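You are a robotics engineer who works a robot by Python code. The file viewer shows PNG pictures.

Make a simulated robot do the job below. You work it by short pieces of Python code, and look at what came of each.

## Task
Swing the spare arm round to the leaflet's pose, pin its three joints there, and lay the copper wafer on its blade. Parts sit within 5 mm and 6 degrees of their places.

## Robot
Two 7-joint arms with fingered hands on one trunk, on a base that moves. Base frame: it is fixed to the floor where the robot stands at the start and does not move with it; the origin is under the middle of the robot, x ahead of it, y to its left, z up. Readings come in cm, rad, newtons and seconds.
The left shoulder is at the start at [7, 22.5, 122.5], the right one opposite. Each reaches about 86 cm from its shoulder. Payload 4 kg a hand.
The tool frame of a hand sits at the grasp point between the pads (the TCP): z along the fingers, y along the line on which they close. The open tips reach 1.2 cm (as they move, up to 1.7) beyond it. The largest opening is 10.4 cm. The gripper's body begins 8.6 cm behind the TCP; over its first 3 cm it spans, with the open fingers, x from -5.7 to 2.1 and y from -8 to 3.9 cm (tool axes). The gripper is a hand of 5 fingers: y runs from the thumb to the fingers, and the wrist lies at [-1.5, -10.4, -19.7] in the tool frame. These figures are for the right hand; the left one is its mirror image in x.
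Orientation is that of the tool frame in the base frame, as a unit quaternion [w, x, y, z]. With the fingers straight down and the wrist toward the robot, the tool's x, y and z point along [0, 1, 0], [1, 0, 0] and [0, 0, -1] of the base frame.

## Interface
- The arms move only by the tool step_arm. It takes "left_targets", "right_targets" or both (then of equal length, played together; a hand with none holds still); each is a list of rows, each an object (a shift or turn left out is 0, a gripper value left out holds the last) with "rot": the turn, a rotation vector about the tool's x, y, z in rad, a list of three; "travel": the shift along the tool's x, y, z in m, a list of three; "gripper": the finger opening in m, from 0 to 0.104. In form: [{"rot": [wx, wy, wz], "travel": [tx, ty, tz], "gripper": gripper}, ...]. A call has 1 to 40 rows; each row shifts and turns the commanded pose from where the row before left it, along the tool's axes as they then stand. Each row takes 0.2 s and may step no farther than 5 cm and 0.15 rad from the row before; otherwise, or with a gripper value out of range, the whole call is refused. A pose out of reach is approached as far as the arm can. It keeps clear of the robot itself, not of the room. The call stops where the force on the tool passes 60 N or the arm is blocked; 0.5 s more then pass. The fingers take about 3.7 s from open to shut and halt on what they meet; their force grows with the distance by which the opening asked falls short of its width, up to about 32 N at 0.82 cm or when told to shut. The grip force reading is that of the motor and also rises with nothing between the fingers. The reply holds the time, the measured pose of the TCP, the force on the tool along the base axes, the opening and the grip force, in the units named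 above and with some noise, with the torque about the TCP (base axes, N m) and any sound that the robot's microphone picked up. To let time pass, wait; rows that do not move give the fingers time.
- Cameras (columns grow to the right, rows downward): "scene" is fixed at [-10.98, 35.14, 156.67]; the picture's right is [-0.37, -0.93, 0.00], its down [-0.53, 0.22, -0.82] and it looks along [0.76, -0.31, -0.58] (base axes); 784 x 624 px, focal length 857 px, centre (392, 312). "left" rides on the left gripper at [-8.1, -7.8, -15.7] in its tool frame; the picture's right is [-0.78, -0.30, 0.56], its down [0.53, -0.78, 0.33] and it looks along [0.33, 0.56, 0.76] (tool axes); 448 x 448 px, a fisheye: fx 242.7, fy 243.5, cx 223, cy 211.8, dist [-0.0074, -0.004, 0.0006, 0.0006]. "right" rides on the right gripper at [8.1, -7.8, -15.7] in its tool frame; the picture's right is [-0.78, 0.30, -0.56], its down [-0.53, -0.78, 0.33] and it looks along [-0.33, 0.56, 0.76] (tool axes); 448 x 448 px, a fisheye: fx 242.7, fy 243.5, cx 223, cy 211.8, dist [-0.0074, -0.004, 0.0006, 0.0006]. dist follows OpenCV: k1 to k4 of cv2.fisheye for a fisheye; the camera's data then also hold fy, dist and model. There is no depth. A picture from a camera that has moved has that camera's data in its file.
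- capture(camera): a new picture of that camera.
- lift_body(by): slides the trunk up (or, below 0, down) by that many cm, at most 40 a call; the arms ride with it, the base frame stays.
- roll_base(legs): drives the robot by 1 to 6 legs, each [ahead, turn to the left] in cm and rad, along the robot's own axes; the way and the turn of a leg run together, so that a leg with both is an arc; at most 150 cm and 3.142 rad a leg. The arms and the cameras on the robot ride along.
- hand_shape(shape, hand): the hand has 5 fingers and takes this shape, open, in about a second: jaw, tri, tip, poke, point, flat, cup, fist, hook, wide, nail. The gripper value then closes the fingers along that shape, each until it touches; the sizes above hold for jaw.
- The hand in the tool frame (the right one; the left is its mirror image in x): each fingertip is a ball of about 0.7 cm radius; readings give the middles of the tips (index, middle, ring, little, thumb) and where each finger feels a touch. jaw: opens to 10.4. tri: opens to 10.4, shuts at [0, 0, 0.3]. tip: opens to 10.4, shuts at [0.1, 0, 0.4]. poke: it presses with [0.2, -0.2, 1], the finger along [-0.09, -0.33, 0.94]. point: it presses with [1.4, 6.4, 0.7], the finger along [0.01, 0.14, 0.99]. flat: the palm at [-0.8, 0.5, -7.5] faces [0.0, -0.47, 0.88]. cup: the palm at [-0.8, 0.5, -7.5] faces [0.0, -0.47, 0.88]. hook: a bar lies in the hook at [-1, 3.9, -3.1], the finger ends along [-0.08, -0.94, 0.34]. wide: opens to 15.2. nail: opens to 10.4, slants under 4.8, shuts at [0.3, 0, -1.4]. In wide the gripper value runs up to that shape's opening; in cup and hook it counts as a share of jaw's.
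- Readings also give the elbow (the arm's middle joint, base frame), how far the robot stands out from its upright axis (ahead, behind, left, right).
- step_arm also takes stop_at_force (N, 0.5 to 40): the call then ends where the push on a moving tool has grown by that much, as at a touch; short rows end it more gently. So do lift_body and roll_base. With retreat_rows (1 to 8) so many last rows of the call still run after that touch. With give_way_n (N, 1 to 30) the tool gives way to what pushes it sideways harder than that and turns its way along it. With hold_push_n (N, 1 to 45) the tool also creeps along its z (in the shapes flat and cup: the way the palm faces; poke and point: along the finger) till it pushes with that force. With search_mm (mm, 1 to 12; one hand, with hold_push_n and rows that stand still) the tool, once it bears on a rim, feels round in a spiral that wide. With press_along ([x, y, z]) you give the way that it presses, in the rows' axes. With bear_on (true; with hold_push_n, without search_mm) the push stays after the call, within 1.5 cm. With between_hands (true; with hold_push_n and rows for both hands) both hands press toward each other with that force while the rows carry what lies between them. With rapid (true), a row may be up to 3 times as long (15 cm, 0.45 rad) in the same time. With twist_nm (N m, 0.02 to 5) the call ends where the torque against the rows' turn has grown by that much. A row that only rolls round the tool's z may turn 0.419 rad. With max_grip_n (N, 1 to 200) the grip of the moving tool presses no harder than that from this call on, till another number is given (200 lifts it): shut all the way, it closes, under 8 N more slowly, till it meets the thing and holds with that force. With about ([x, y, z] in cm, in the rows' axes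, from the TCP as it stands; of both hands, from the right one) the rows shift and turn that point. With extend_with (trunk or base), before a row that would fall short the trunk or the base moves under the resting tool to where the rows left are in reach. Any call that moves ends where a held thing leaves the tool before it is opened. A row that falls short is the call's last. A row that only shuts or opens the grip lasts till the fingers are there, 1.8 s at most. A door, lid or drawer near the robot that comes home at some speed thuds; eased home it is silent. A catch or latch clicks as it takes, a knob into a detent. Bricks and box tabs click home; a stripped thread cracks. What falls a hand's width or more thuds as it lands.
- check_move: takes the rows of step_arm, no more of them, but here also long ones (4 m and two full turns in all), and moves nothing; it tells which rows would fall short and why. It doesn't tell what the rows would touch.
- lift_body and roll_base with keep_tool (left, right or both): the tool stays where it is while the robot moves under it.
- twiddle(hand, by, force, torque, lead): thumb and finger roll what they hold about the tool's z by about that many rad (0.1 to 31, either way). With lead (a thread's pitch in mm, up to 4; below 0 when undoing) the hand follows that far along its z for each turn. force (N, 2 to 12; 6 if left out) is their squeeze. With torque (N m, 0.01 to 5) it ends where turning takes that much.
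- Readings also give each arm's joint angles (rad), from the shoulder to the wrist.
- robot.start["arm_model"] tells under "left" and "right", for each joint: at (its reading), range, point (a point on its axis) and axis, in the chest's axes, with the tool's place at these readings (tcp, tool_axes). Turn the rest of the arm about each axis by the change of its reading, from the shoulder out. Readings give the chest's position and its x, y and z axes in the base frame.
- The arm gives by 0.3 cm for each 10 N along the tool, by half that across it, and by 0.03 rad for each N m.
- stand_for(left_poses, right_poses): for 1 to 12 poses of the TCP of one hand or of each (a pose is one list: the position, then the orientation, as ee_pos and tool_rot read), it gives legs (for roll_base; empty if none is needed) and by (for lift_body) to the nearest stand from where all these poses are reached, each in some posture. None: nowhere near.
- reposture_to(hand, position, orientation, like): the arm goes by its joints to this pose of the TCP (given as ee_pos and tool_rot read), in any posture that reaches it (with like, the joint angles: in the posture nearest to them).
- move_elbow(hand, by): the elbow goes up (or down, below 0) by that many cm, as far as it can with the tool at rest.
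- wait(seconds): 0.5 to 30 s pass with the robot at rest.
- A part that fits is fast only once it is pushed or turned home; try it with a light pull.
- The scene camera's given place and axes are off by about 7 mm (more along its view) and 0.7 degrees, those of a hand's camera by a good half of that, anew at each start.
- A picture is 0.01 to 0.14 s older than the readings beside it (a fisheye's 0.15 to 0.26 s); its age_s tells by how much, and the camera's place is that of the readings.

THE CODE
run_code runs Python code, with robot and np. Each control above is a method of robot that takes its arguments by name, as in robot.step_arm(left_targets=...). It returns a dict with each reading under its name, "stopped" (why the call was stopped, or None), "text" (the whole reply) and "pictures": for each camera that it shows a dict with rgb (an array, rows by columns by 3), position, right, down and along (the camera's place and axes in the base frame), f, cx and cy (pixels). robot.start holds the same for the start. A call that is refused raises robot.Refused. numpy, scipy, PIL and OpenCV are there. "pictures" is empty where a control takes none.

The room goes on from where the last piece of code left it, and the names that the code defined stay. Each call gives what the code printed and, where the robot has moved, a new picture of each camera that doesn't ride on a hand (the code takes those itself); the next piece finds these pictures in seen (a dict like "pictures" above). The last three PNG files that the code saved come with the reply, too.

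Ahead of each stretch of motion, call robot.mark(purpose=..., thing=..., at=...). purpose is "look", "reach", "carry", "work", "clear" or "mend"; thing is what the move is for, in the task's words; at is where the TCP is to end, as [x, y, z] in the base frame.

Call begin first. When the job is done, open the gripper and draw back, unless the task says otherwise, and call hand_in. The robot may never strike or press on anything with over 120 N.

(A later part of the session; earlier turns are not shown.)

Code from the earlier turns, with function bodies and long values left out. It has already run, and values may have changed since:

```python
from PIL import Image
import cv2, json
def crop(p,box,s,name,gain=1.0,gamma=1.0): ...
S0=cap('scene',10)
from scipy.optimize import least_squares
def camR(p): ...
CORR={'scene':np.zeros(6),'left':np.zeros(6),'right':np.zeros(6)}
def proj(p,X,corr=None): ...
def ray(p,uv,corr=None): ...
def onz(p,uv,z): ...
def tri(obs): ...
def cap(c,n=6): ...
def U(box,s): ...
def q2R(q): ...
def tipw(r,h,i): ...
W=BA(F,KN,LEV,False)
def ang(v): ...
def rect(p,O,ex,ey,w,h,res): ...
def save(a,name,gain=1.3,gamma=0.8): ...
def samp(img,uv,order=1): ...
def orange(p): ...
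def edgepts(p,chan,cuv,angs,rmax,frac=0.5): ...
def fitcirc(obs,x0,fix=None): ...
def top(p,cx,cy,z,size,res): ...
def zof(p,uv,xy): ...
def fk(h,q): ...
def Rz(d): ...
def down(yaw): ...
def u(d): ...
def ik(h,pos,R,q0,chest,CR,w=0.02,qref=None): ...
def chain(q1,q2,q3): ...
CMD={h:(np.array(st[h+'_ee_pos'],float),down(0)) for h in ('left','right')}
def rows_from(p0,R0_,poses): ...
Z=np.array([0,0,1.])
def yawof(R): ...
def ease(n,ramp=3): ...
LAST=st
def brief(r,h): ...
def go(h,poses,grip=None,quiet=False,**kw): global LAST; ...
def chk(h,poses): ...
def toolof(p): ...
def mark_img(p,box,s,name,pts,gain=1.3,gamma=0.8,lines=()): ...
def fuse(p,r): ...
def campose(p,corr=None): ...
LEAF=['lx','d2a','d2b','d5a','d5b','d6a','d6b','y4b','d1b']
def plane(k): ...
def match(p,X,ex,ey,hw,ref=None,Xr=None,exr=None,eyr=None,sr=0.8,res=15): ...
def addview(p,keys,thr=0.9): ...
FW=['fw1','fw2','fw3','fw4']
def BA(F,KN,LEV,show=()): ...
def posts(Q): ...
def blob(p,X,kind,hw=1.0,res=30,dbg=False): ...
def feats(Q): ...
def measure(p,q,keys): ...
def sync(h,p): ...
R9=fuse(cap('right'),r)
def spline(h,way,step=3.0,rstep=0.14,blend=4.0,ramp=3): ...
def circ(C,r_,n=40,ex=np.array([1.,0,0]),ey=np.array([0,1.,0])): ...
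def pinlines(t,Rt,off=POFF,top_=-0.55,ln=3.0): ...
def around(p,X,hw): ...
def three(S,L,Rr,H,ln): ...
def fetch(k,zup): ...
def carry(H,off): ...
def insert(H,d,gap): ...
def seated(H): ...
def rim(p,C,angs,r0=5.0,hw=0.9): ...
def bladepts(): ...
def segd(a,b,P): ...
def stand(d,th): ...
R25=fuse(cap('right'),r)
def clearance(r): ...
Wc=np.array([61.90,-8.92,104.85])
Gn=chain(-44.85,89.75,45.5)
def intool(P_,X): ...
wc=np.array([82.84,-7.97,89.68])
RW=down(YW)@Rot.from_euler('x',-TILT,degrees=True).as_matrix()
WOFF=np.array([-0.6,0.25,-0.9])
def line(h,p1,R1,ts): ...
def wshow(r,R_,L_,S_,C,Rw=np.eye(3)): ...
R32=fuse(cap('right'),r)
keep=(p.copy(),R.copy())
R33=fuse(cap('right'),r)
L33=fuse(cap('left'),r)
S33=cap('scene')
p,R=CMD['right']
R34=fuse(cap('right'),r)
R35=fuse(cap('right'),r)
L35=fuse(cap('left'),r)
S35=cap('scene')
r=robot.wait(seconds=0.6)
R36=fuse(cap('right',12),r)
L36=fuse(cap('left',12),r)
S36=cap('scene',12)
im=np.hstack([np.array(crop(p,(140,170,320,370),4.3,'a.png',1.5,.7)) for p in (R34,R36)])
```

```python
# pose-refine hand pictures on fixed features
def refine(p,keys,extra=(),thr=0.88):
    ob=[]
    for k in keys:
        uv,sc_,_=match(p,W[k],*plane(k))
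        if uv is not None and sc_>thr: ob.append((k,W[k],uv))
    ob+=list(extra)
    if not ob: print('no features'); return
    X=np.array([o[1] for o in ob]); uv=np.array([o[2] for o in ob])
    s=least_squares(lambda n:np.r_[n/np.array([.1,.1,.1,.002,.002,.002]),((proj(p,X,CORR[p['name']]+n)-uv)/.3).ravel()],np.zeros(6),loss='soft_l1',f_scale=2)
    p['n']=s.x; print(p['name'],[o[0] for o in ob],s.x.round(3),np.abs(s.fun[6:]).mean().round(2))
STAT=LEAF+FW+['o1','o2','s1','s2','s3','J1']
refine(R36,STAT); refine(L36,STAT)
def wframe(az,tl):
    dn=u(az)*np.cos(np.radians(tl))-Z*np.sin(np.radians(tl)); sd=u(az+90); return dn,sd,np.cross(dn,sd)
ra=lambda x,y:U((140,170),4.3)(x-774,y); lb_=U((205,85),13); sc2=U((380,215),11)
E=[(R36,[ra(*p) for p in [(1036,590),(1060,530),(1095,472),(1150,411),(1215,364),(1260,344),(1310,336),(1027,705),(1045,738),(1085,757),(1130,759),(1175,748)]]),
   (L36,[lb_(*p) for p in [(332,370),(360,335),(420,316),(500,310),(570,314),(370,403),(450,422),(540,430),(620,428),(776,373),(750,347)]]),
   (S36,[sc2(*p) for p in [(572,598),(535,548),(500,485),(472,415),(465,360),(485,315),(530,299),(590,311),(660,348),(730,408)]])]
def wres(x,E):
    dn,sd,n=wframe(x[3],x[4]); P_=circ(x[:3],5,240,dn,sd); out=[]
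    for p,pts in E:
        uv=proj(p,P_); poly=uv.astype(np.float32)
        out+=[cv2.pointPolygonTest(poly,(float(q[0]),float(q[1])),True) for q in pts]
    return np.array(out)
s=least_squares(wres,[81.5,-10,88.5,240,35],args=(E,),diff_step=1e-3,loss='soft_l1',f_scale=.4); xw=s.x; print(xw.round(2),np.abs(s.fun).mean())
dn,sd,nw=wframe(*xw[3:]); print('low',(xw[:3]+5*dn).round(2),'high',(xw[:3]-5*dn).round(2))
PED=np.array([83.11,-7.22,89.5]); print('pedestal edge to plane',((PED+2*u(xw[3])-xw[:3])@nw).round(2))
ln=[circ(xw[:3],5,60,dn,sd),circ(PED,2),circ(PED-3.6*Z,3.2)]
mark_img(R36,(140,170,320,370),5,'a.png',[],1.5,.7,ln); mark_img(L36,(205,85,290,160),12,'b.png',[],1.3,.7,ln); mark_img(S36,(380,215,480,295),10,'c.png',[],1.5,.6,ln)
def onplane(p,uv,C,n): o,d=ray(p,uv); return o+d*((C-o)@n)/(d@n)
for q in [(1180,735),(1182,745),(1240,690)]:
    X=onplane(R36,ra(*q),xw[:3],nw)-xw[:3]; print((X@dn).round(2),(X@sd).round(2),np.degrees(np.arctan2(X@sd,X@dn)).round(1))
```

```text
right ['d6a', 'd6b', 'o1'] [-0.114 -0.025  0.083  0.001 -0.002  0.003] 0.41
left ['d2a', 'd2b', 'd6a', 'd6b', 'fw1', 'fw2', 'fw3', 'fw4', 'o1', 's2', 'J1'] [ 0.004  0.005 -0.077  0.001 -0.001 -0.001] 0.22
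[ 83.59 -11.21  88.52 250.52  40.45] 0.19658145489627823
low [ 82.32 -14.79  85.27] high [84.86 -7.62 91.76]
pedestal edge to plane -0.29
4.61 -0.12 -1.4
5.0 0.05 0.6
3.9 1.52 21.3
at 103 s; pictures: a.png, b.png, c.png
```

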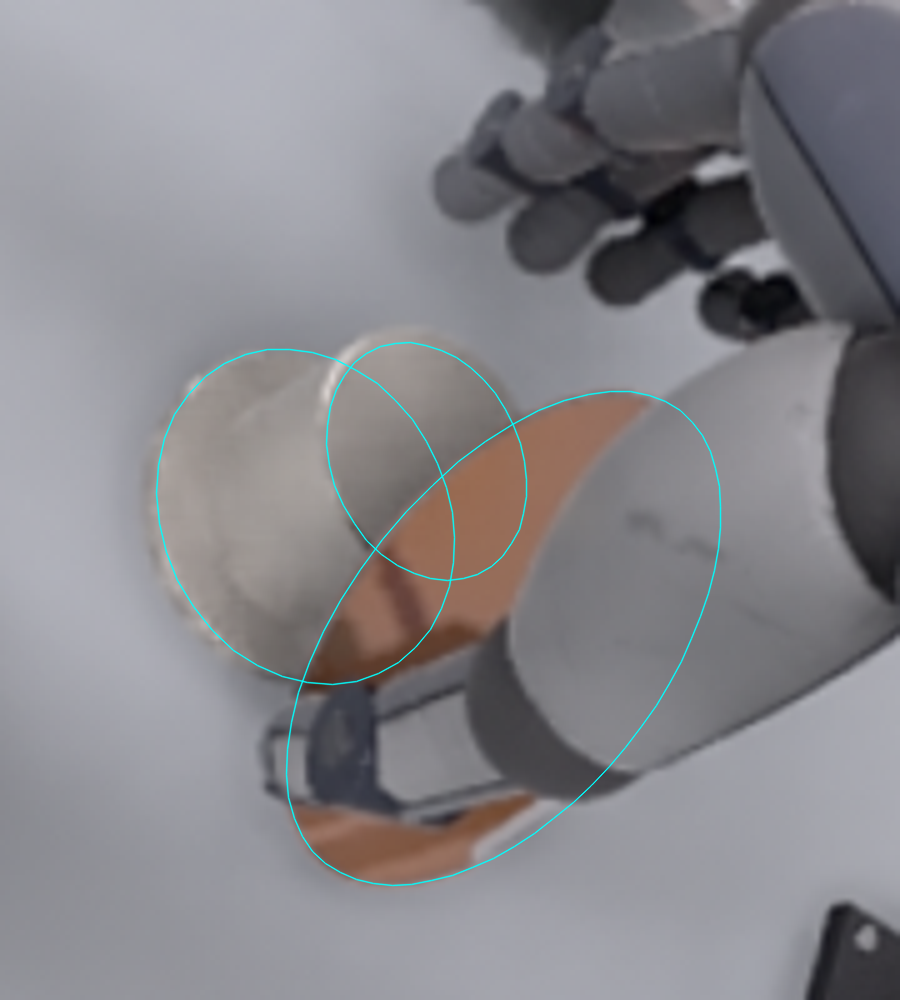

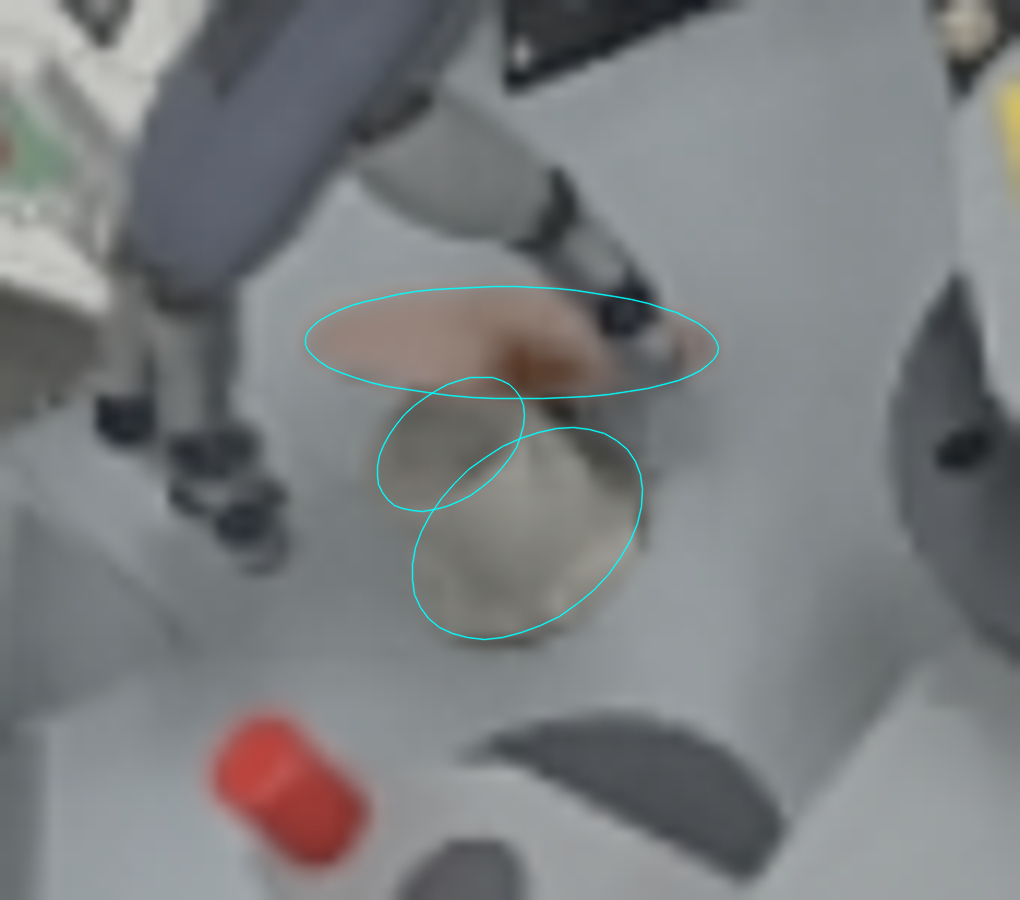

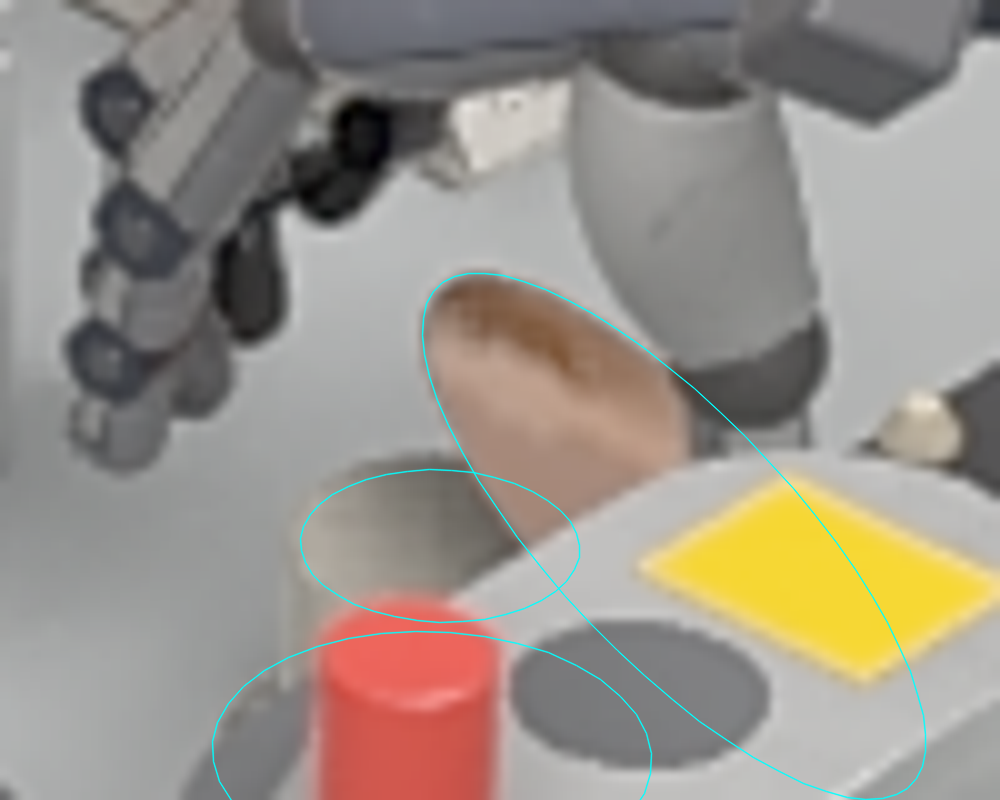

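```python
p,R=CMD['right']
robot.mark(purpose='mend',thing='copper wafer',at=(p+6*Z).tolist())
r=go('right',[[p+z*Z,R,None] for z in (.2,.45,.7,1.0,1.3,1.65,2.05,2.6,3.4,4.5,5.5,6,6,6)]); st37=r
R37=fuse(cap('right',12),r); L37=fuse(cap('left',12),r); S37=cap('scene',12)
crop(R37,(120,190,300,390),5.5,'a.png',1.5,.7)
crop(L37,(205,85,290,160),13,'b.png',1.3,.7); crop(S37,(380,215,480,295),11,'c.png',1.5,.6)
```

```text
t 103.8 stopped stopped in row 2 (right hand): the held thing left the tool; the commanded pose is now the measured one | pos [82.68, -6.9, 90.29] yaw 35.65 z [0.097 0.067] | cmd [82.68 -6.9  90.29] 35.65
right_wrist_force: [0.2, 0.9, -0.6]
right_torque: [0.01, -0.01, 0.0]
right_width: 8.54
right_grip_force: 0.1
right_shape: wide
right_fingertips: [[0.54, 4.87, 0.34], [-1.09, 4.94, 0.37], [-2.68, 5.02, 0.0], [-4.21, 4.68, -1.41], [0.04, -4.98, 0.32]]
right_joint angles: [0.923, 1.096, -1.121, 1.609, -2.115, 0.712, -2.77]
right_elbow: [51.8, -37.61, 112.72]
right joints allow a turn about the tool's z of: [3.316, 0.0]
stopped in row 2 (right hand): the held thing left the tool; the commanded pose is now the measured one
at 104 s; pictures: scene, a.png, b.png, c.png
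```

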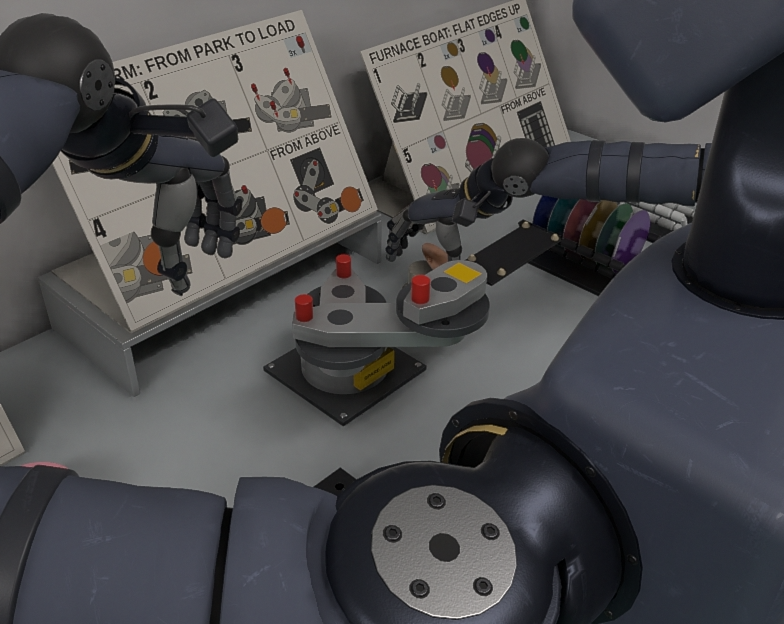

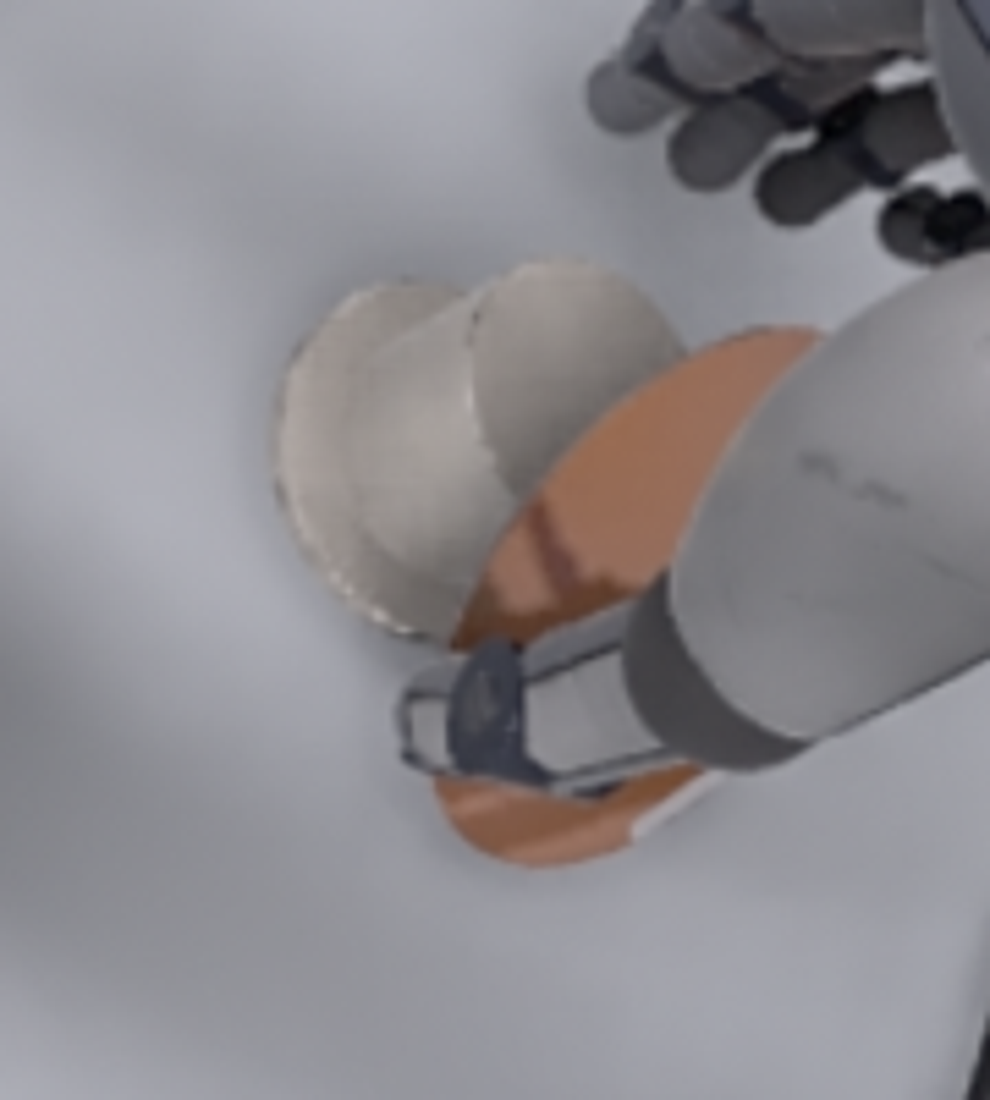

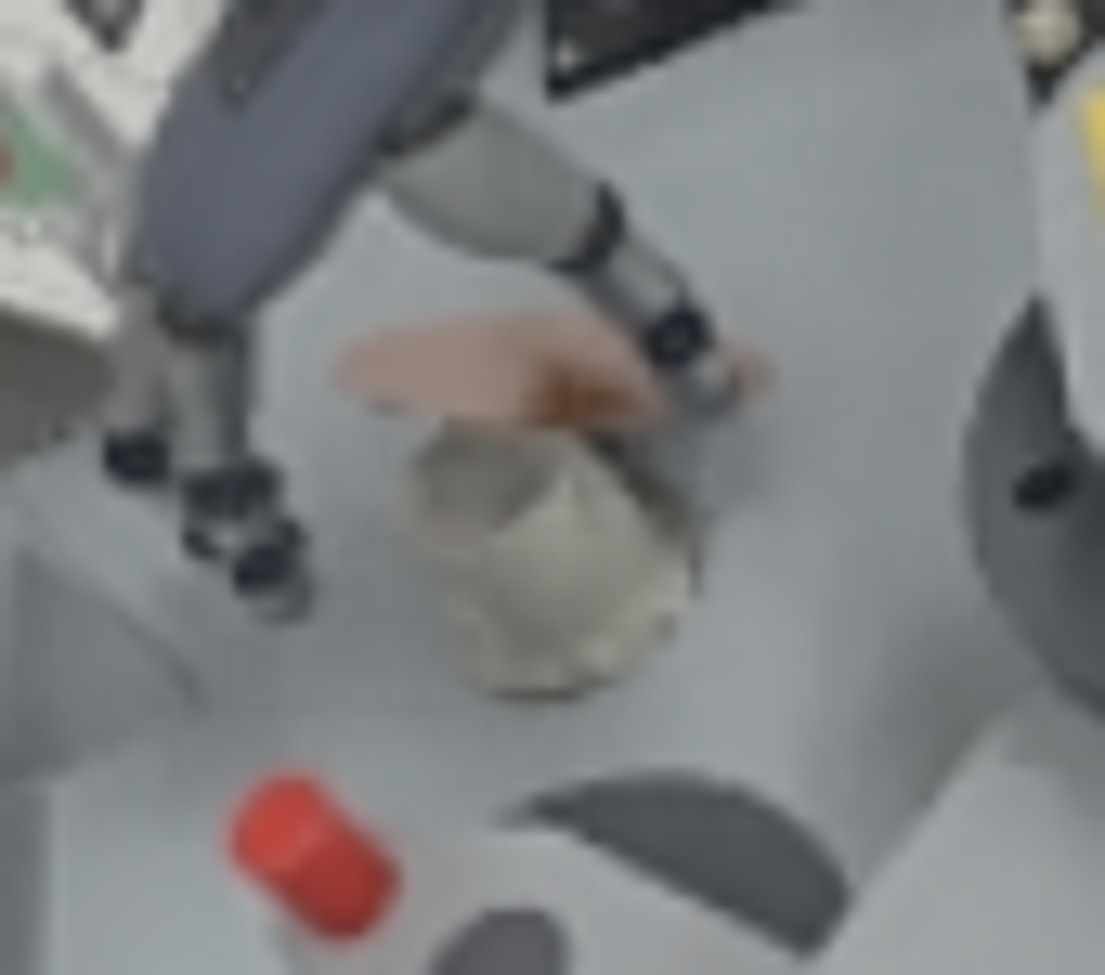

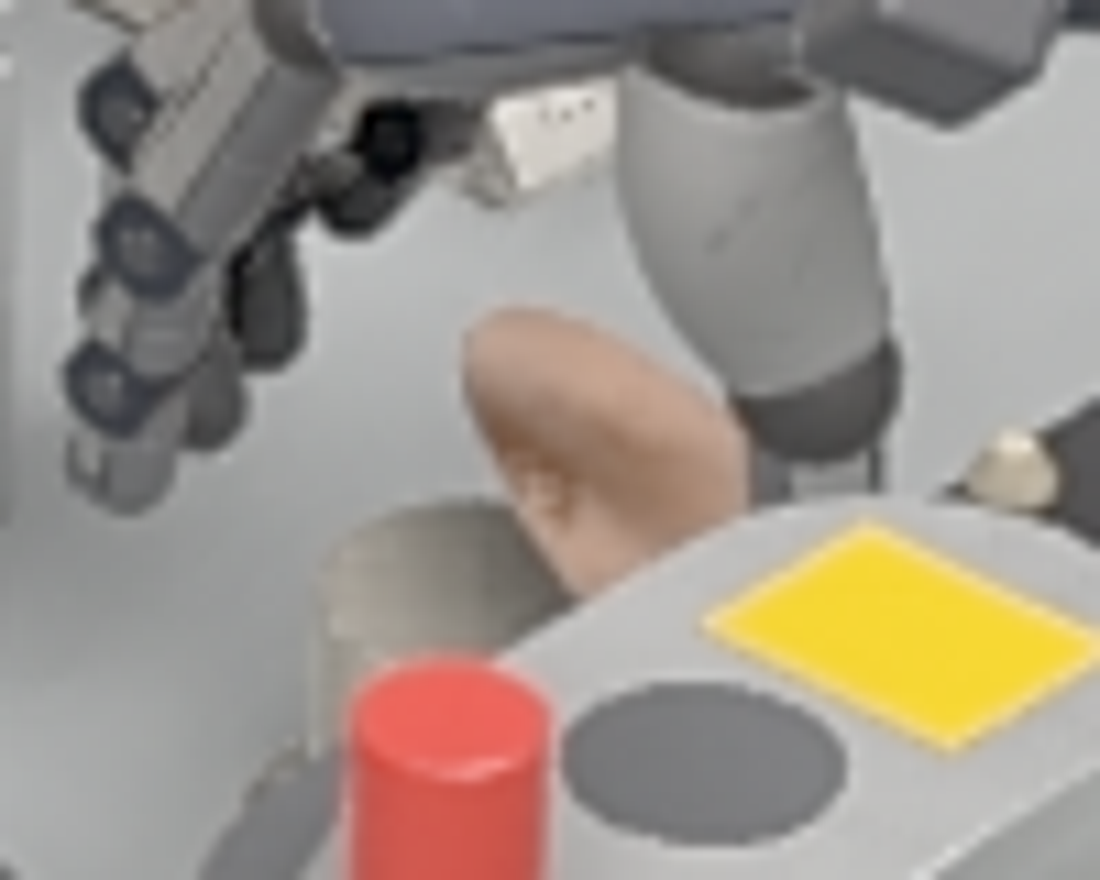

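```python
p,R=CMD['right']
r=go('right',[[p+z*Z,R,None] for z in (.25,.5,.8,1.1,1.45,1.85,2.4,3.2,4.3,5.3,5.8,5.8,5.8)]); st37=r
R37=fuse(cap('right',12),r); L37=fuse(cap('left',12),r); S37=cap('scene',12)
crop(R37,(120,190,300,390),5.5,'a.png',1.5,.7)
crop(L37,(205,85,290,160),13,'b.png',1.3,.7); crop(S37,(380,215,480,295),11,'c.png',1.5,.6)
```

```text
t 106.8 stopped None | pos [82.69, -7.07, 96.06] yaw 35.65 z [0.097 0.067] | cmd [82.68 -6.9  96.09] 35.65
right_wrist_force: [-0.1, 1.3, 0.6]
right_mean force: [-0.05, 0.11, 0.15]
right_torque: [0.0, -0.04, -0.02]
right_width: 8.54
right_grip_force: 0.0
right_shape: wide
right_fingertips: [[0.54, 4.87, 0.34], [-1.09, 4.94, 0.37], [-2.68, 5.02, 0.0], [-4.21, 4.68, -1.41], [0.04, -4.98, 0.32]]
right_joint angles: [1.011, 1.134, -1.08, 1.67, -2.039, 0.834, -2.794]
right_elbow: [51.83, -38.43, 114.72]
right joints allow a turn about the tool's z of: [4.014, 0.0]
at 107 s; pictures: scene, a.png, b.png, c.png
```

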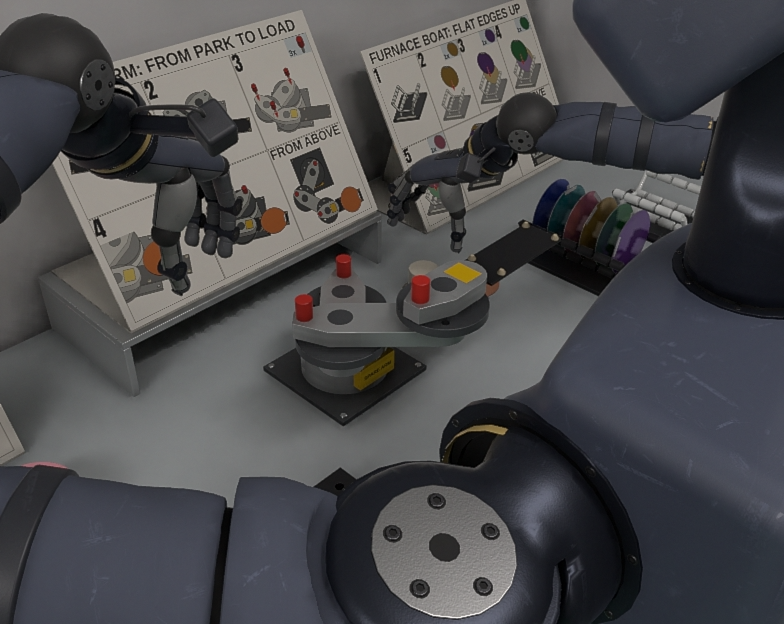

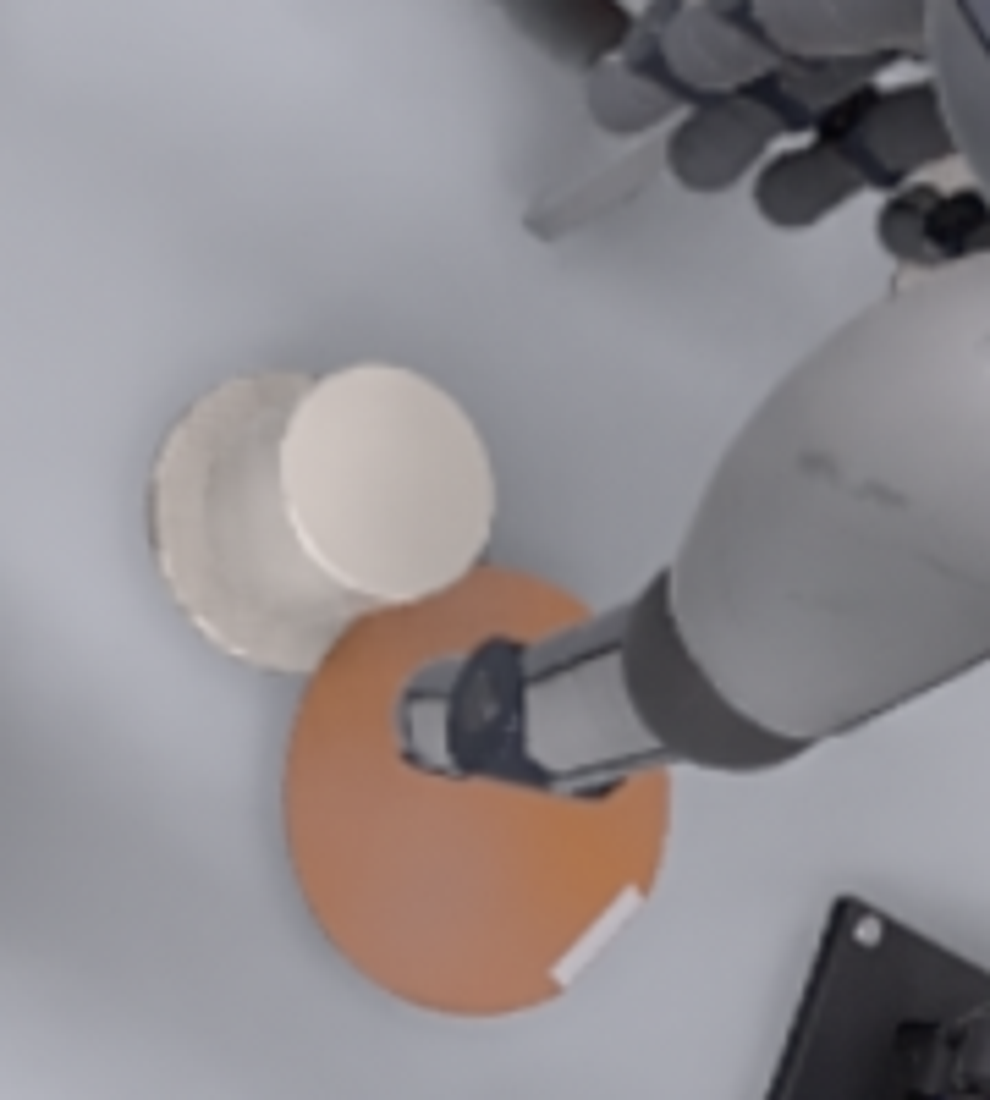

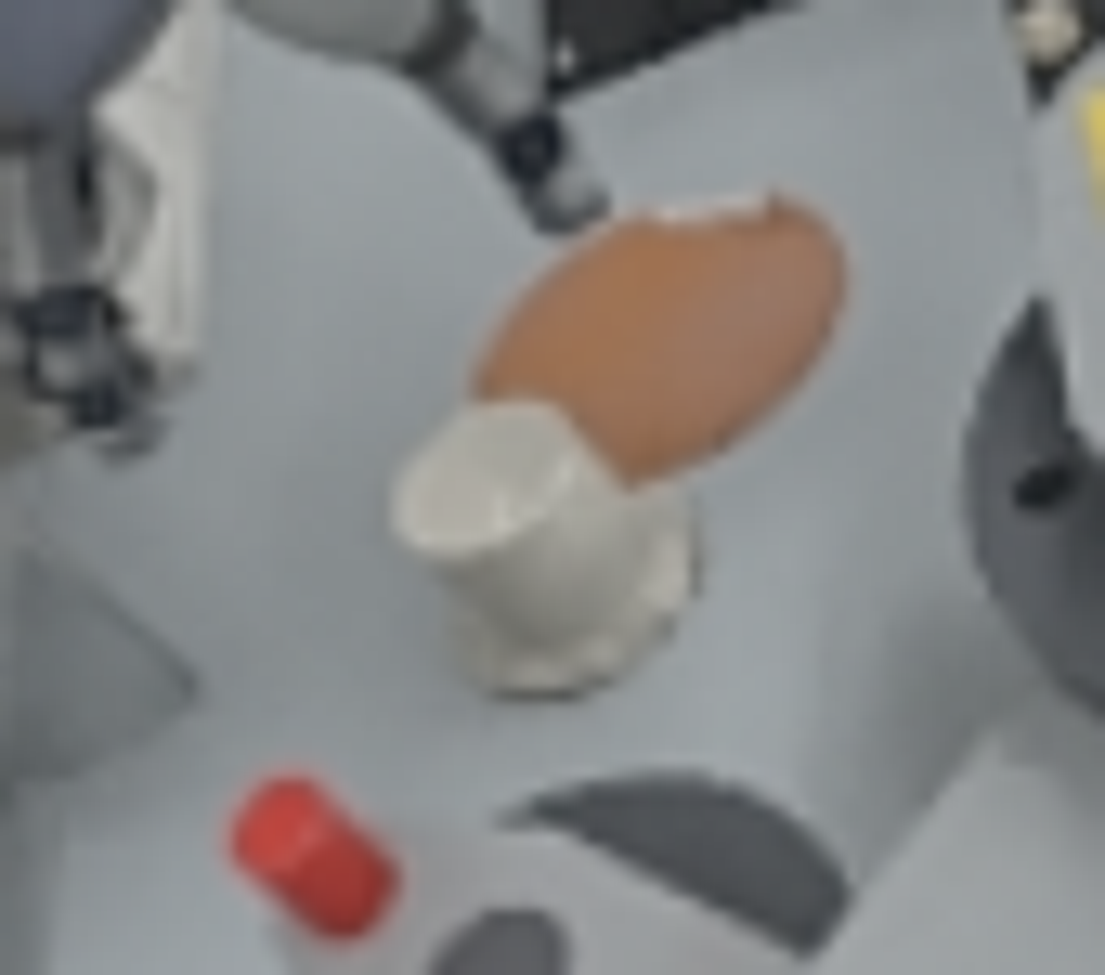

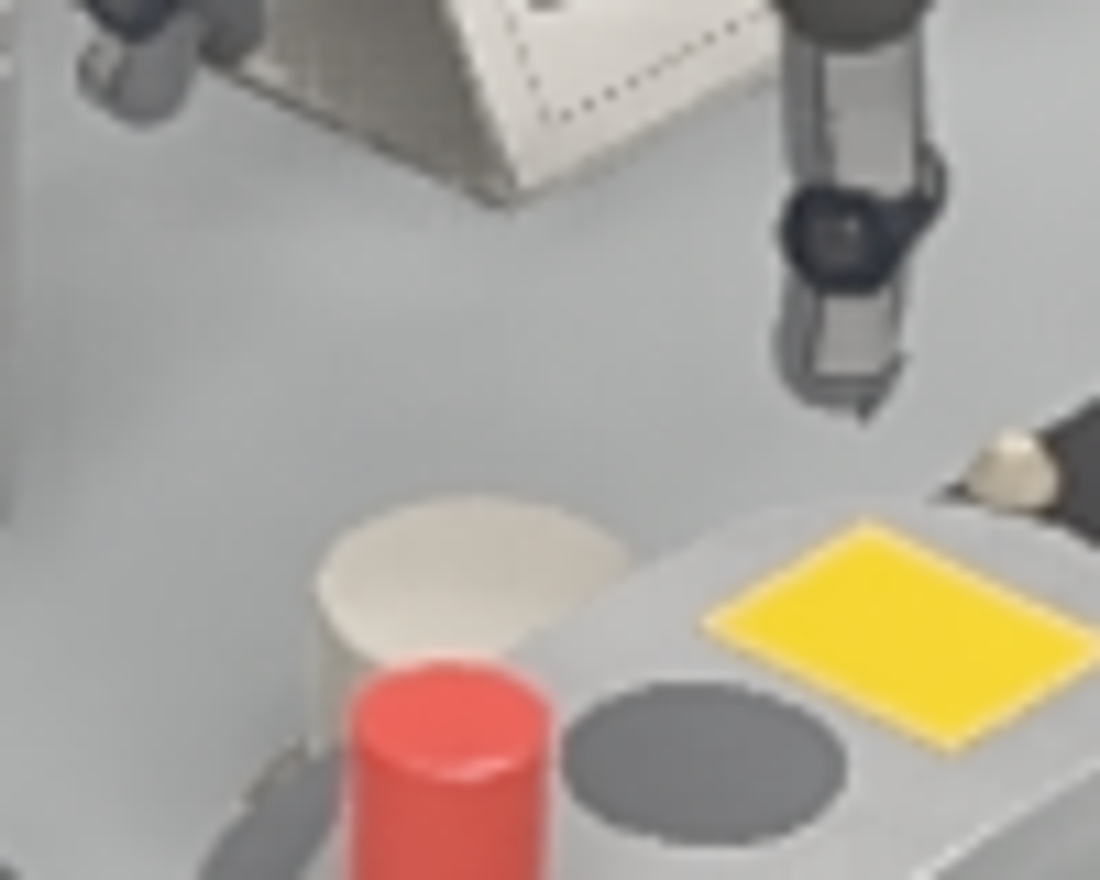

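```python
refine(R37,STAT); refine(L37,STAT)
r37=U((120,190),5.5)
c0=tri([(R37,r37(480,790)),(L37,lb_(660,345))])[0]; print(c0.round(2))
eR=rim(R37,c0,list(range(125,245,8))+list(range(-60,-25,8))+list(range(35,65,8)),hw=.7); eL=rim(L37,c0,list(range(140,240,10))+list(range(-50,40,10)))
s=least_squares(wres,np.r_[c0,270,3],args=([(R37,eR),(L37,eL)],),diff_step=1e-3,loss='soft_l1',f_scale=.4); xw=s.x; print(xw.round(2),np.abs(s.fun).mean())
print(fitcirc([(R37,eR),(L37,eL)],np.r_[c0,5]))
f1=onz(R37,r37(556,980),85.6); f2=onz(R37,r37(639,893),85.6); print('flat normal',ang(f2-f1)-90, ang((f1+f2)/2-xw[:3]))
NV=u(25.05); LV=u(-64.95)
def nl(X): X=np.array(X); return np.stack([X@NV,X@LV,X[...,2]],-1).round(2)
def xyz(n,l,z): return n*NV+l*LV+z*Z
print('wafer',nl(xw[:3]),'oxide',nl([W['o1'],W['o2']]),'posts',nl(posts(Gn)))
ims=[]
for p in (S0,R9,R25,L37):
    a_=rect(p,xyz(62,36,85.45),LV,-NV,24,22,24); ims.append(a_)
save(np.vstack([np.hstack(ims[:2]),np.hstack(ims[2:])]),'a.png',1.3,.8)
crop(S0,(520,330,640,440),9,'b.png',1.4,.9)
crop(R37,(0,0,448,448),2.5,'c.png',1.3,.8)
```

```text
right ['lx', 'd5a', 'd6a', 'd6b', 'o1'] [-0.114 -0.004  0.047  0.001 -0.002  0.001] 0.43
left ['d2a', 'd2b', 'd6a', 'd6b', 'fw1', 'fw2', 'fw3', 'fw4', 'o1', 'o2', 's2', 'J1'] [-0.003  0.009 -0.094  0.001 -0.001 -0.001] 0.26
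[ 83.41 -14.15  85.7 ]
[ 83.71 -14.44  85.59 280.79   3.12] 0.1129628250263027
(array([ 83.63874406, -14.40090802,  85.62175676,   4.89289217]), np.float64(0.06333936602433839))
flat normal -87.59346246197319 -88.04302130336575
wafer [69.72 48.53 85.59] oxide [[71.36 60.   86.05]
 [49.14 60.08 86.04]] posts [[ 50.18  29.19 105.02]
 [ 54.33  29.16 105.02]
 [ 50.26  39.42 105.02]
 [ 54.41  39.39 105.02]]
at 107 s; pictures: a.png, b.png, c.png
```

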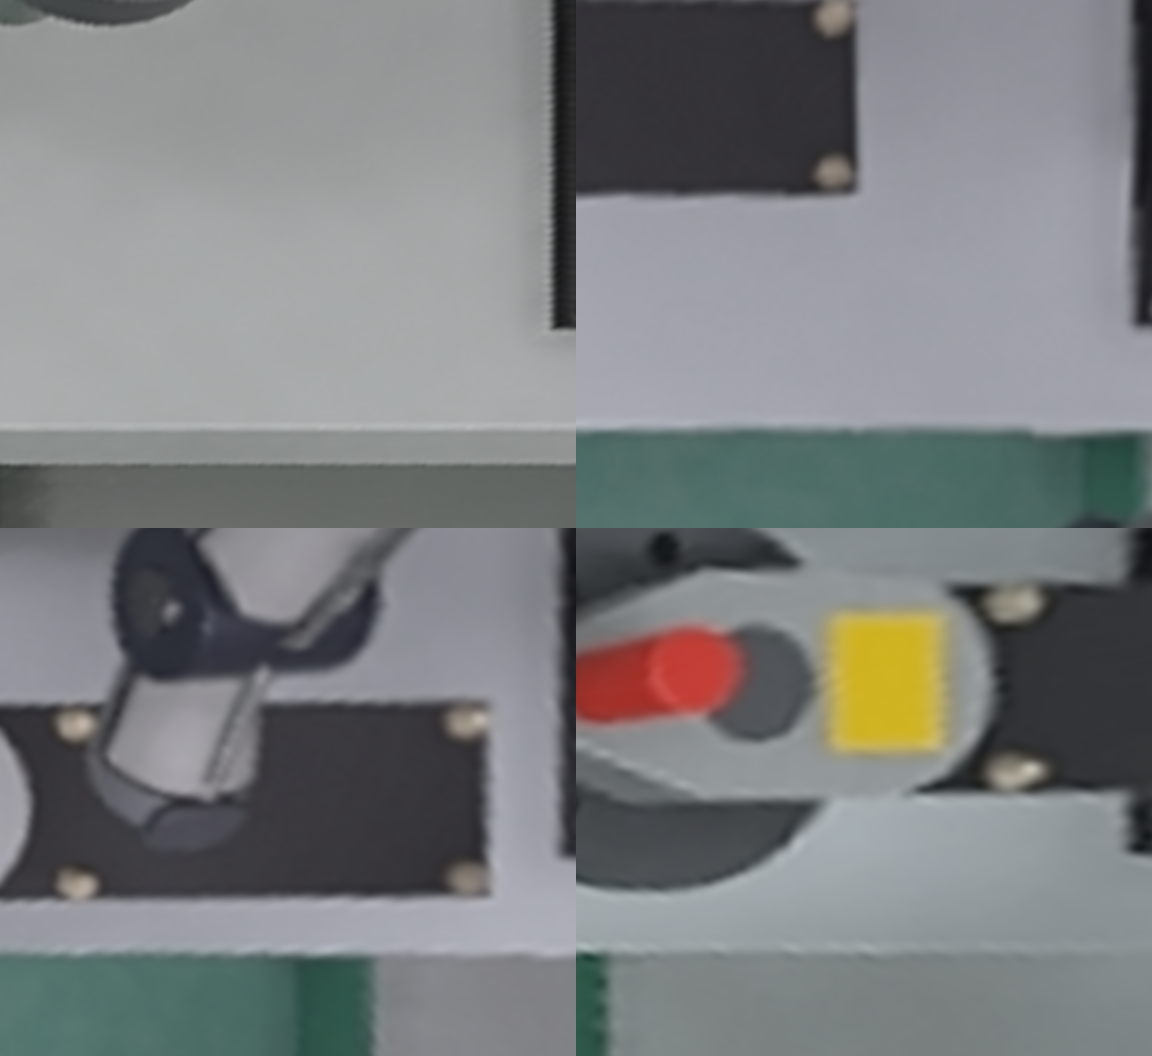

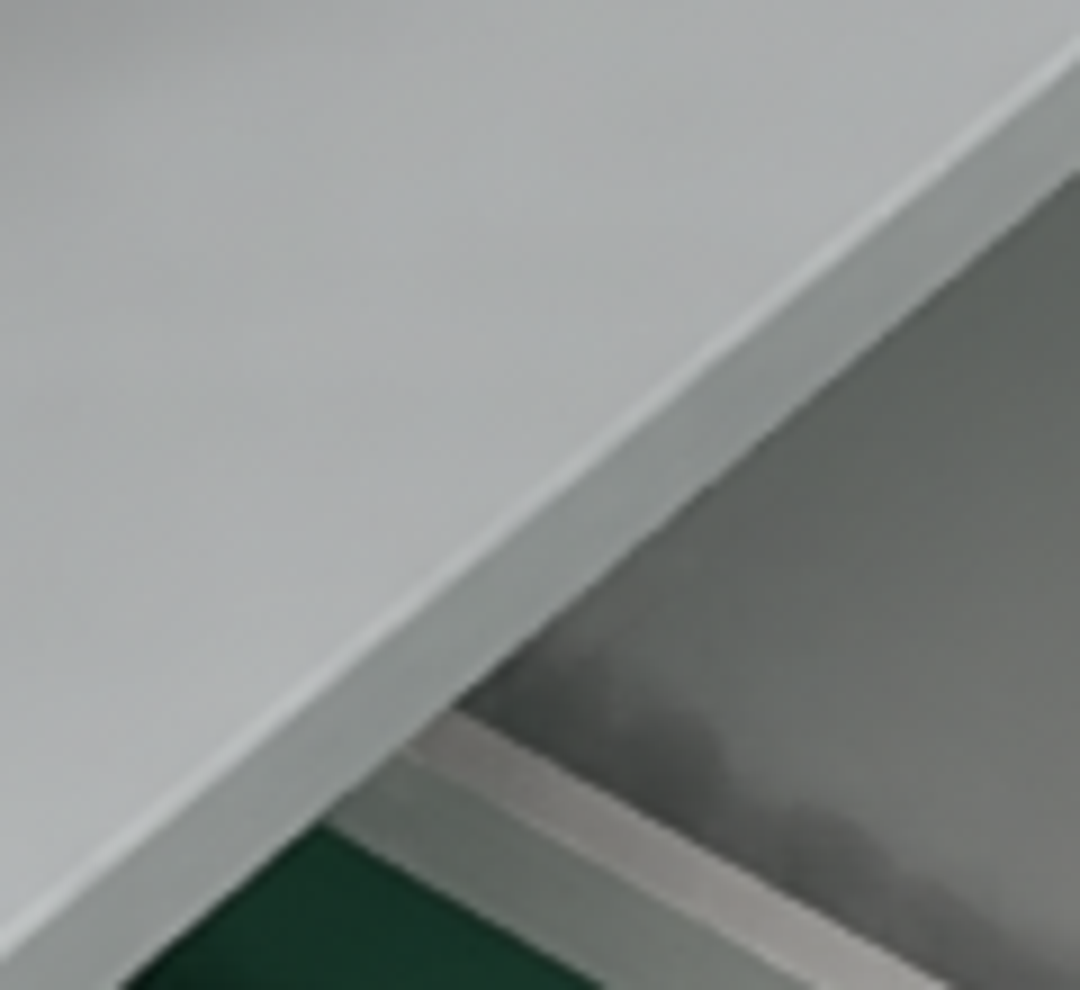

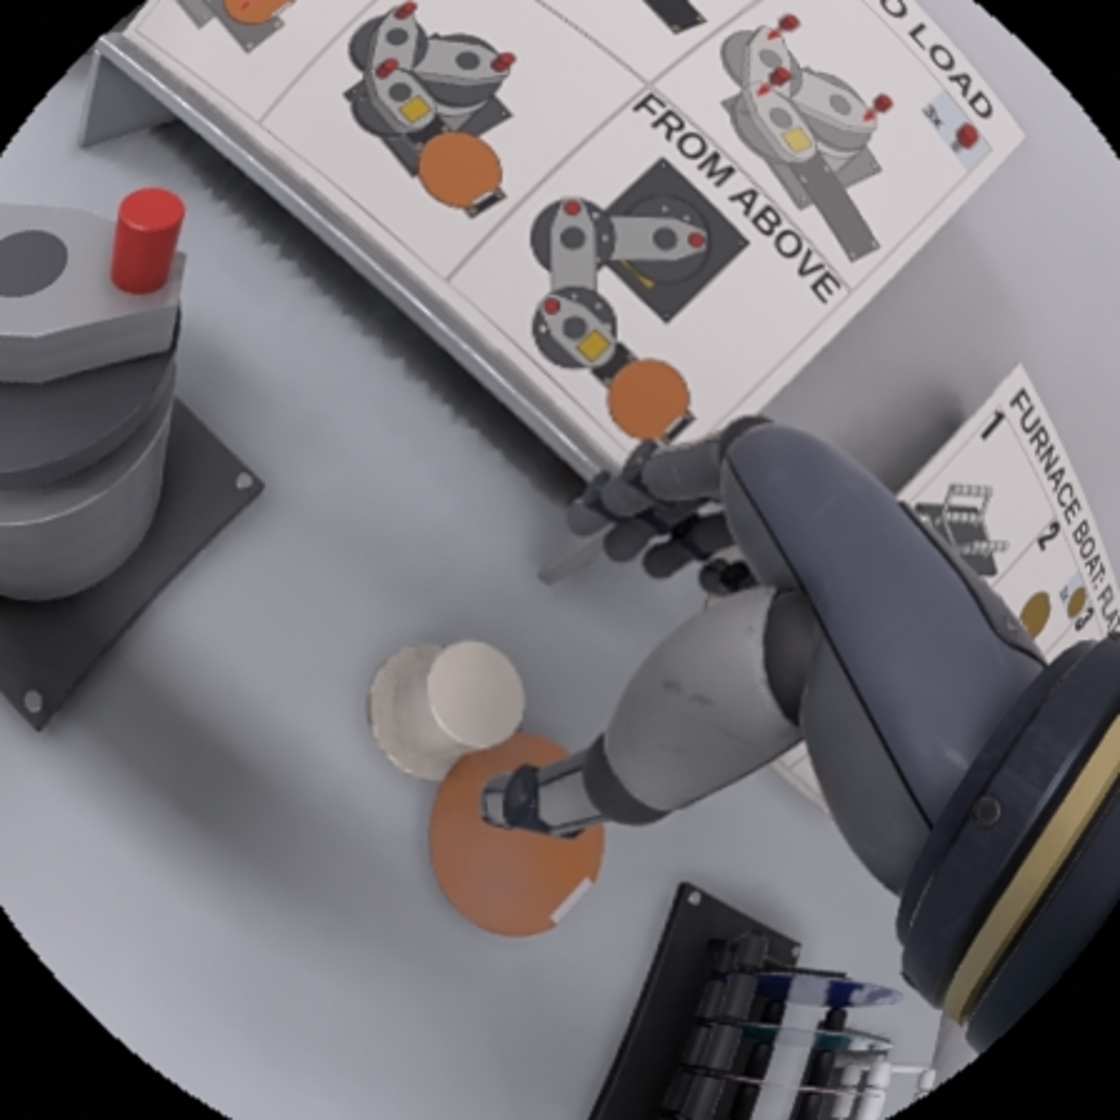

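```python
r=robot.capture(camera='scene'); print(r['text'])
S_=cap('scene'); R_=fuse(cap('right'),r); L_=fuse(cap('left'),r)
crop(S_,(0,0,784,624),1.6,'a.png',1.3,.7); crop(R_,(0,0,448,448),2.5,'b.png',1.4,.7); crop(L_,(0,0,448,448),2.5,'c.png',1.3,.7)
print(CMD)
```

```text
taken
Traceback (most recent call last):
  File "code59", line 2, in <module>
    S_=cap('scene'); R_=fuse(cap('right'),r); L_=fuse(cap('left'),r)
                        ~~~~^^^^^^^^^^^^^^^^
  File "code15", line 5, in fuse
    h=p['name']; t,R=toolof(p); R2_=q2R(r[h+'_tool_rot']); t=(t+np.array(r[h+'_ee_pos']))/2
                                        ~^^^^^^^^^^^^^^^
KeyError: 'right_tool_rot'
at 107 s; pictures: none, as the robot has not moved
```

```python
r=LAST; print(r['text'])
S_=cap('scene'); R_=fuse(cap('right'),r); L_=fuse(cap('left'),r)
crop(S_,(0,0,784,624),1.6,'a.png',1.3,.7); crop(R_,(0,0,448,448),2.5,'b.png',1.4,.7); crop(L_,(0,0,448,448),2.5,'c.png',1.3,.7)
print(CMD)
```

```text
time: 106.8
left_ee_pos: [52.0, 27.49, 116.78]
left_tool_rot: [0.002, 0.915, 0.404, -0.001]
left_wrist_force: [0.1, -0.2, -0.6]
left_mean force: [-0.55, 0.09, -0.1]
left_torque: [-0.01, 0.03, 0.05]
left_width: 4.59
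left_grip_force: 0.0
left_shape: jaw
left_fingertips: [[-0.68, 2.98, 0.46], [1.14, 3.06, 0.42], [2.77, 3.05, 0.02], [4.24, 3.3, -1.27], [0.09, -3.11, 0.4]]
left_joint angles: [1.775, 0.84, -1.36, 1.962, 1.82, -1.199, 0.04]
left_elbow: [22.68, 55.15, 127.34]
right_ee_pos: [82.69, -7.07, 96.06]
right_tool_rot: [0.028, 0.456, 0.888, 0.052]
right_wrist_force: [-0.1, 1.3, 0.6]
right_mean force: [-0.05, 0.11, 0.15]
right_torque: [0.0, -0.04, -0.02]
right_width: 8.54
right_grip_force: 0.0
right_shape: wide
right_fingertips: [[0.54, 4.87, 0.34], [-1.09, 4.94, 0.37], [-2.68, 5.02, 0.0], [-4.21, 4.68, -1.41], [0.04, -4.98, 0.32]]
right_joint angles: [1.011, 1.134, -1.08, 1.67, -2.039, 0.834, -2.794]
right_elbow: [51.83, -38.43, 114.72]
right joints allow a turn about the tool's z of: [4.014, 0.0]
trunk travel left (down, up): [-71.9, 22.1]
robot x, y, heading: [12.63, 1.15, 0.399]
stands out: [68.3, 27.0, 52.7, 58.9]
chest position: [12.91, 1.31, 122.38]
chest axes: [[0.9219, 0.3874, -0.0001], [-0.3874, 0.9219, 0.0001], [0.0002, 0.0, 1.0]]
{'left': (array([ 51.89631409,  27.45449978, 117.0298661 ]), array([[ 0.67341925,  0.73926079,  0.        ],
       [ 0.73926079, -0.67341925,  0.        ],
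       [ 0.        ,  0.        , -1.        ]])), 'right': (array([82.68, -6.9 , 96.09]), array([[-0.58254664,  0.80696982,  0.09715511],
       [ 0.81279401,  0.57870652,  0.06681814],
       [-0.00230407,  0.11789177, -0.99302378]]))}
at 107 s; pictures: a.png, b.png, c.png
```

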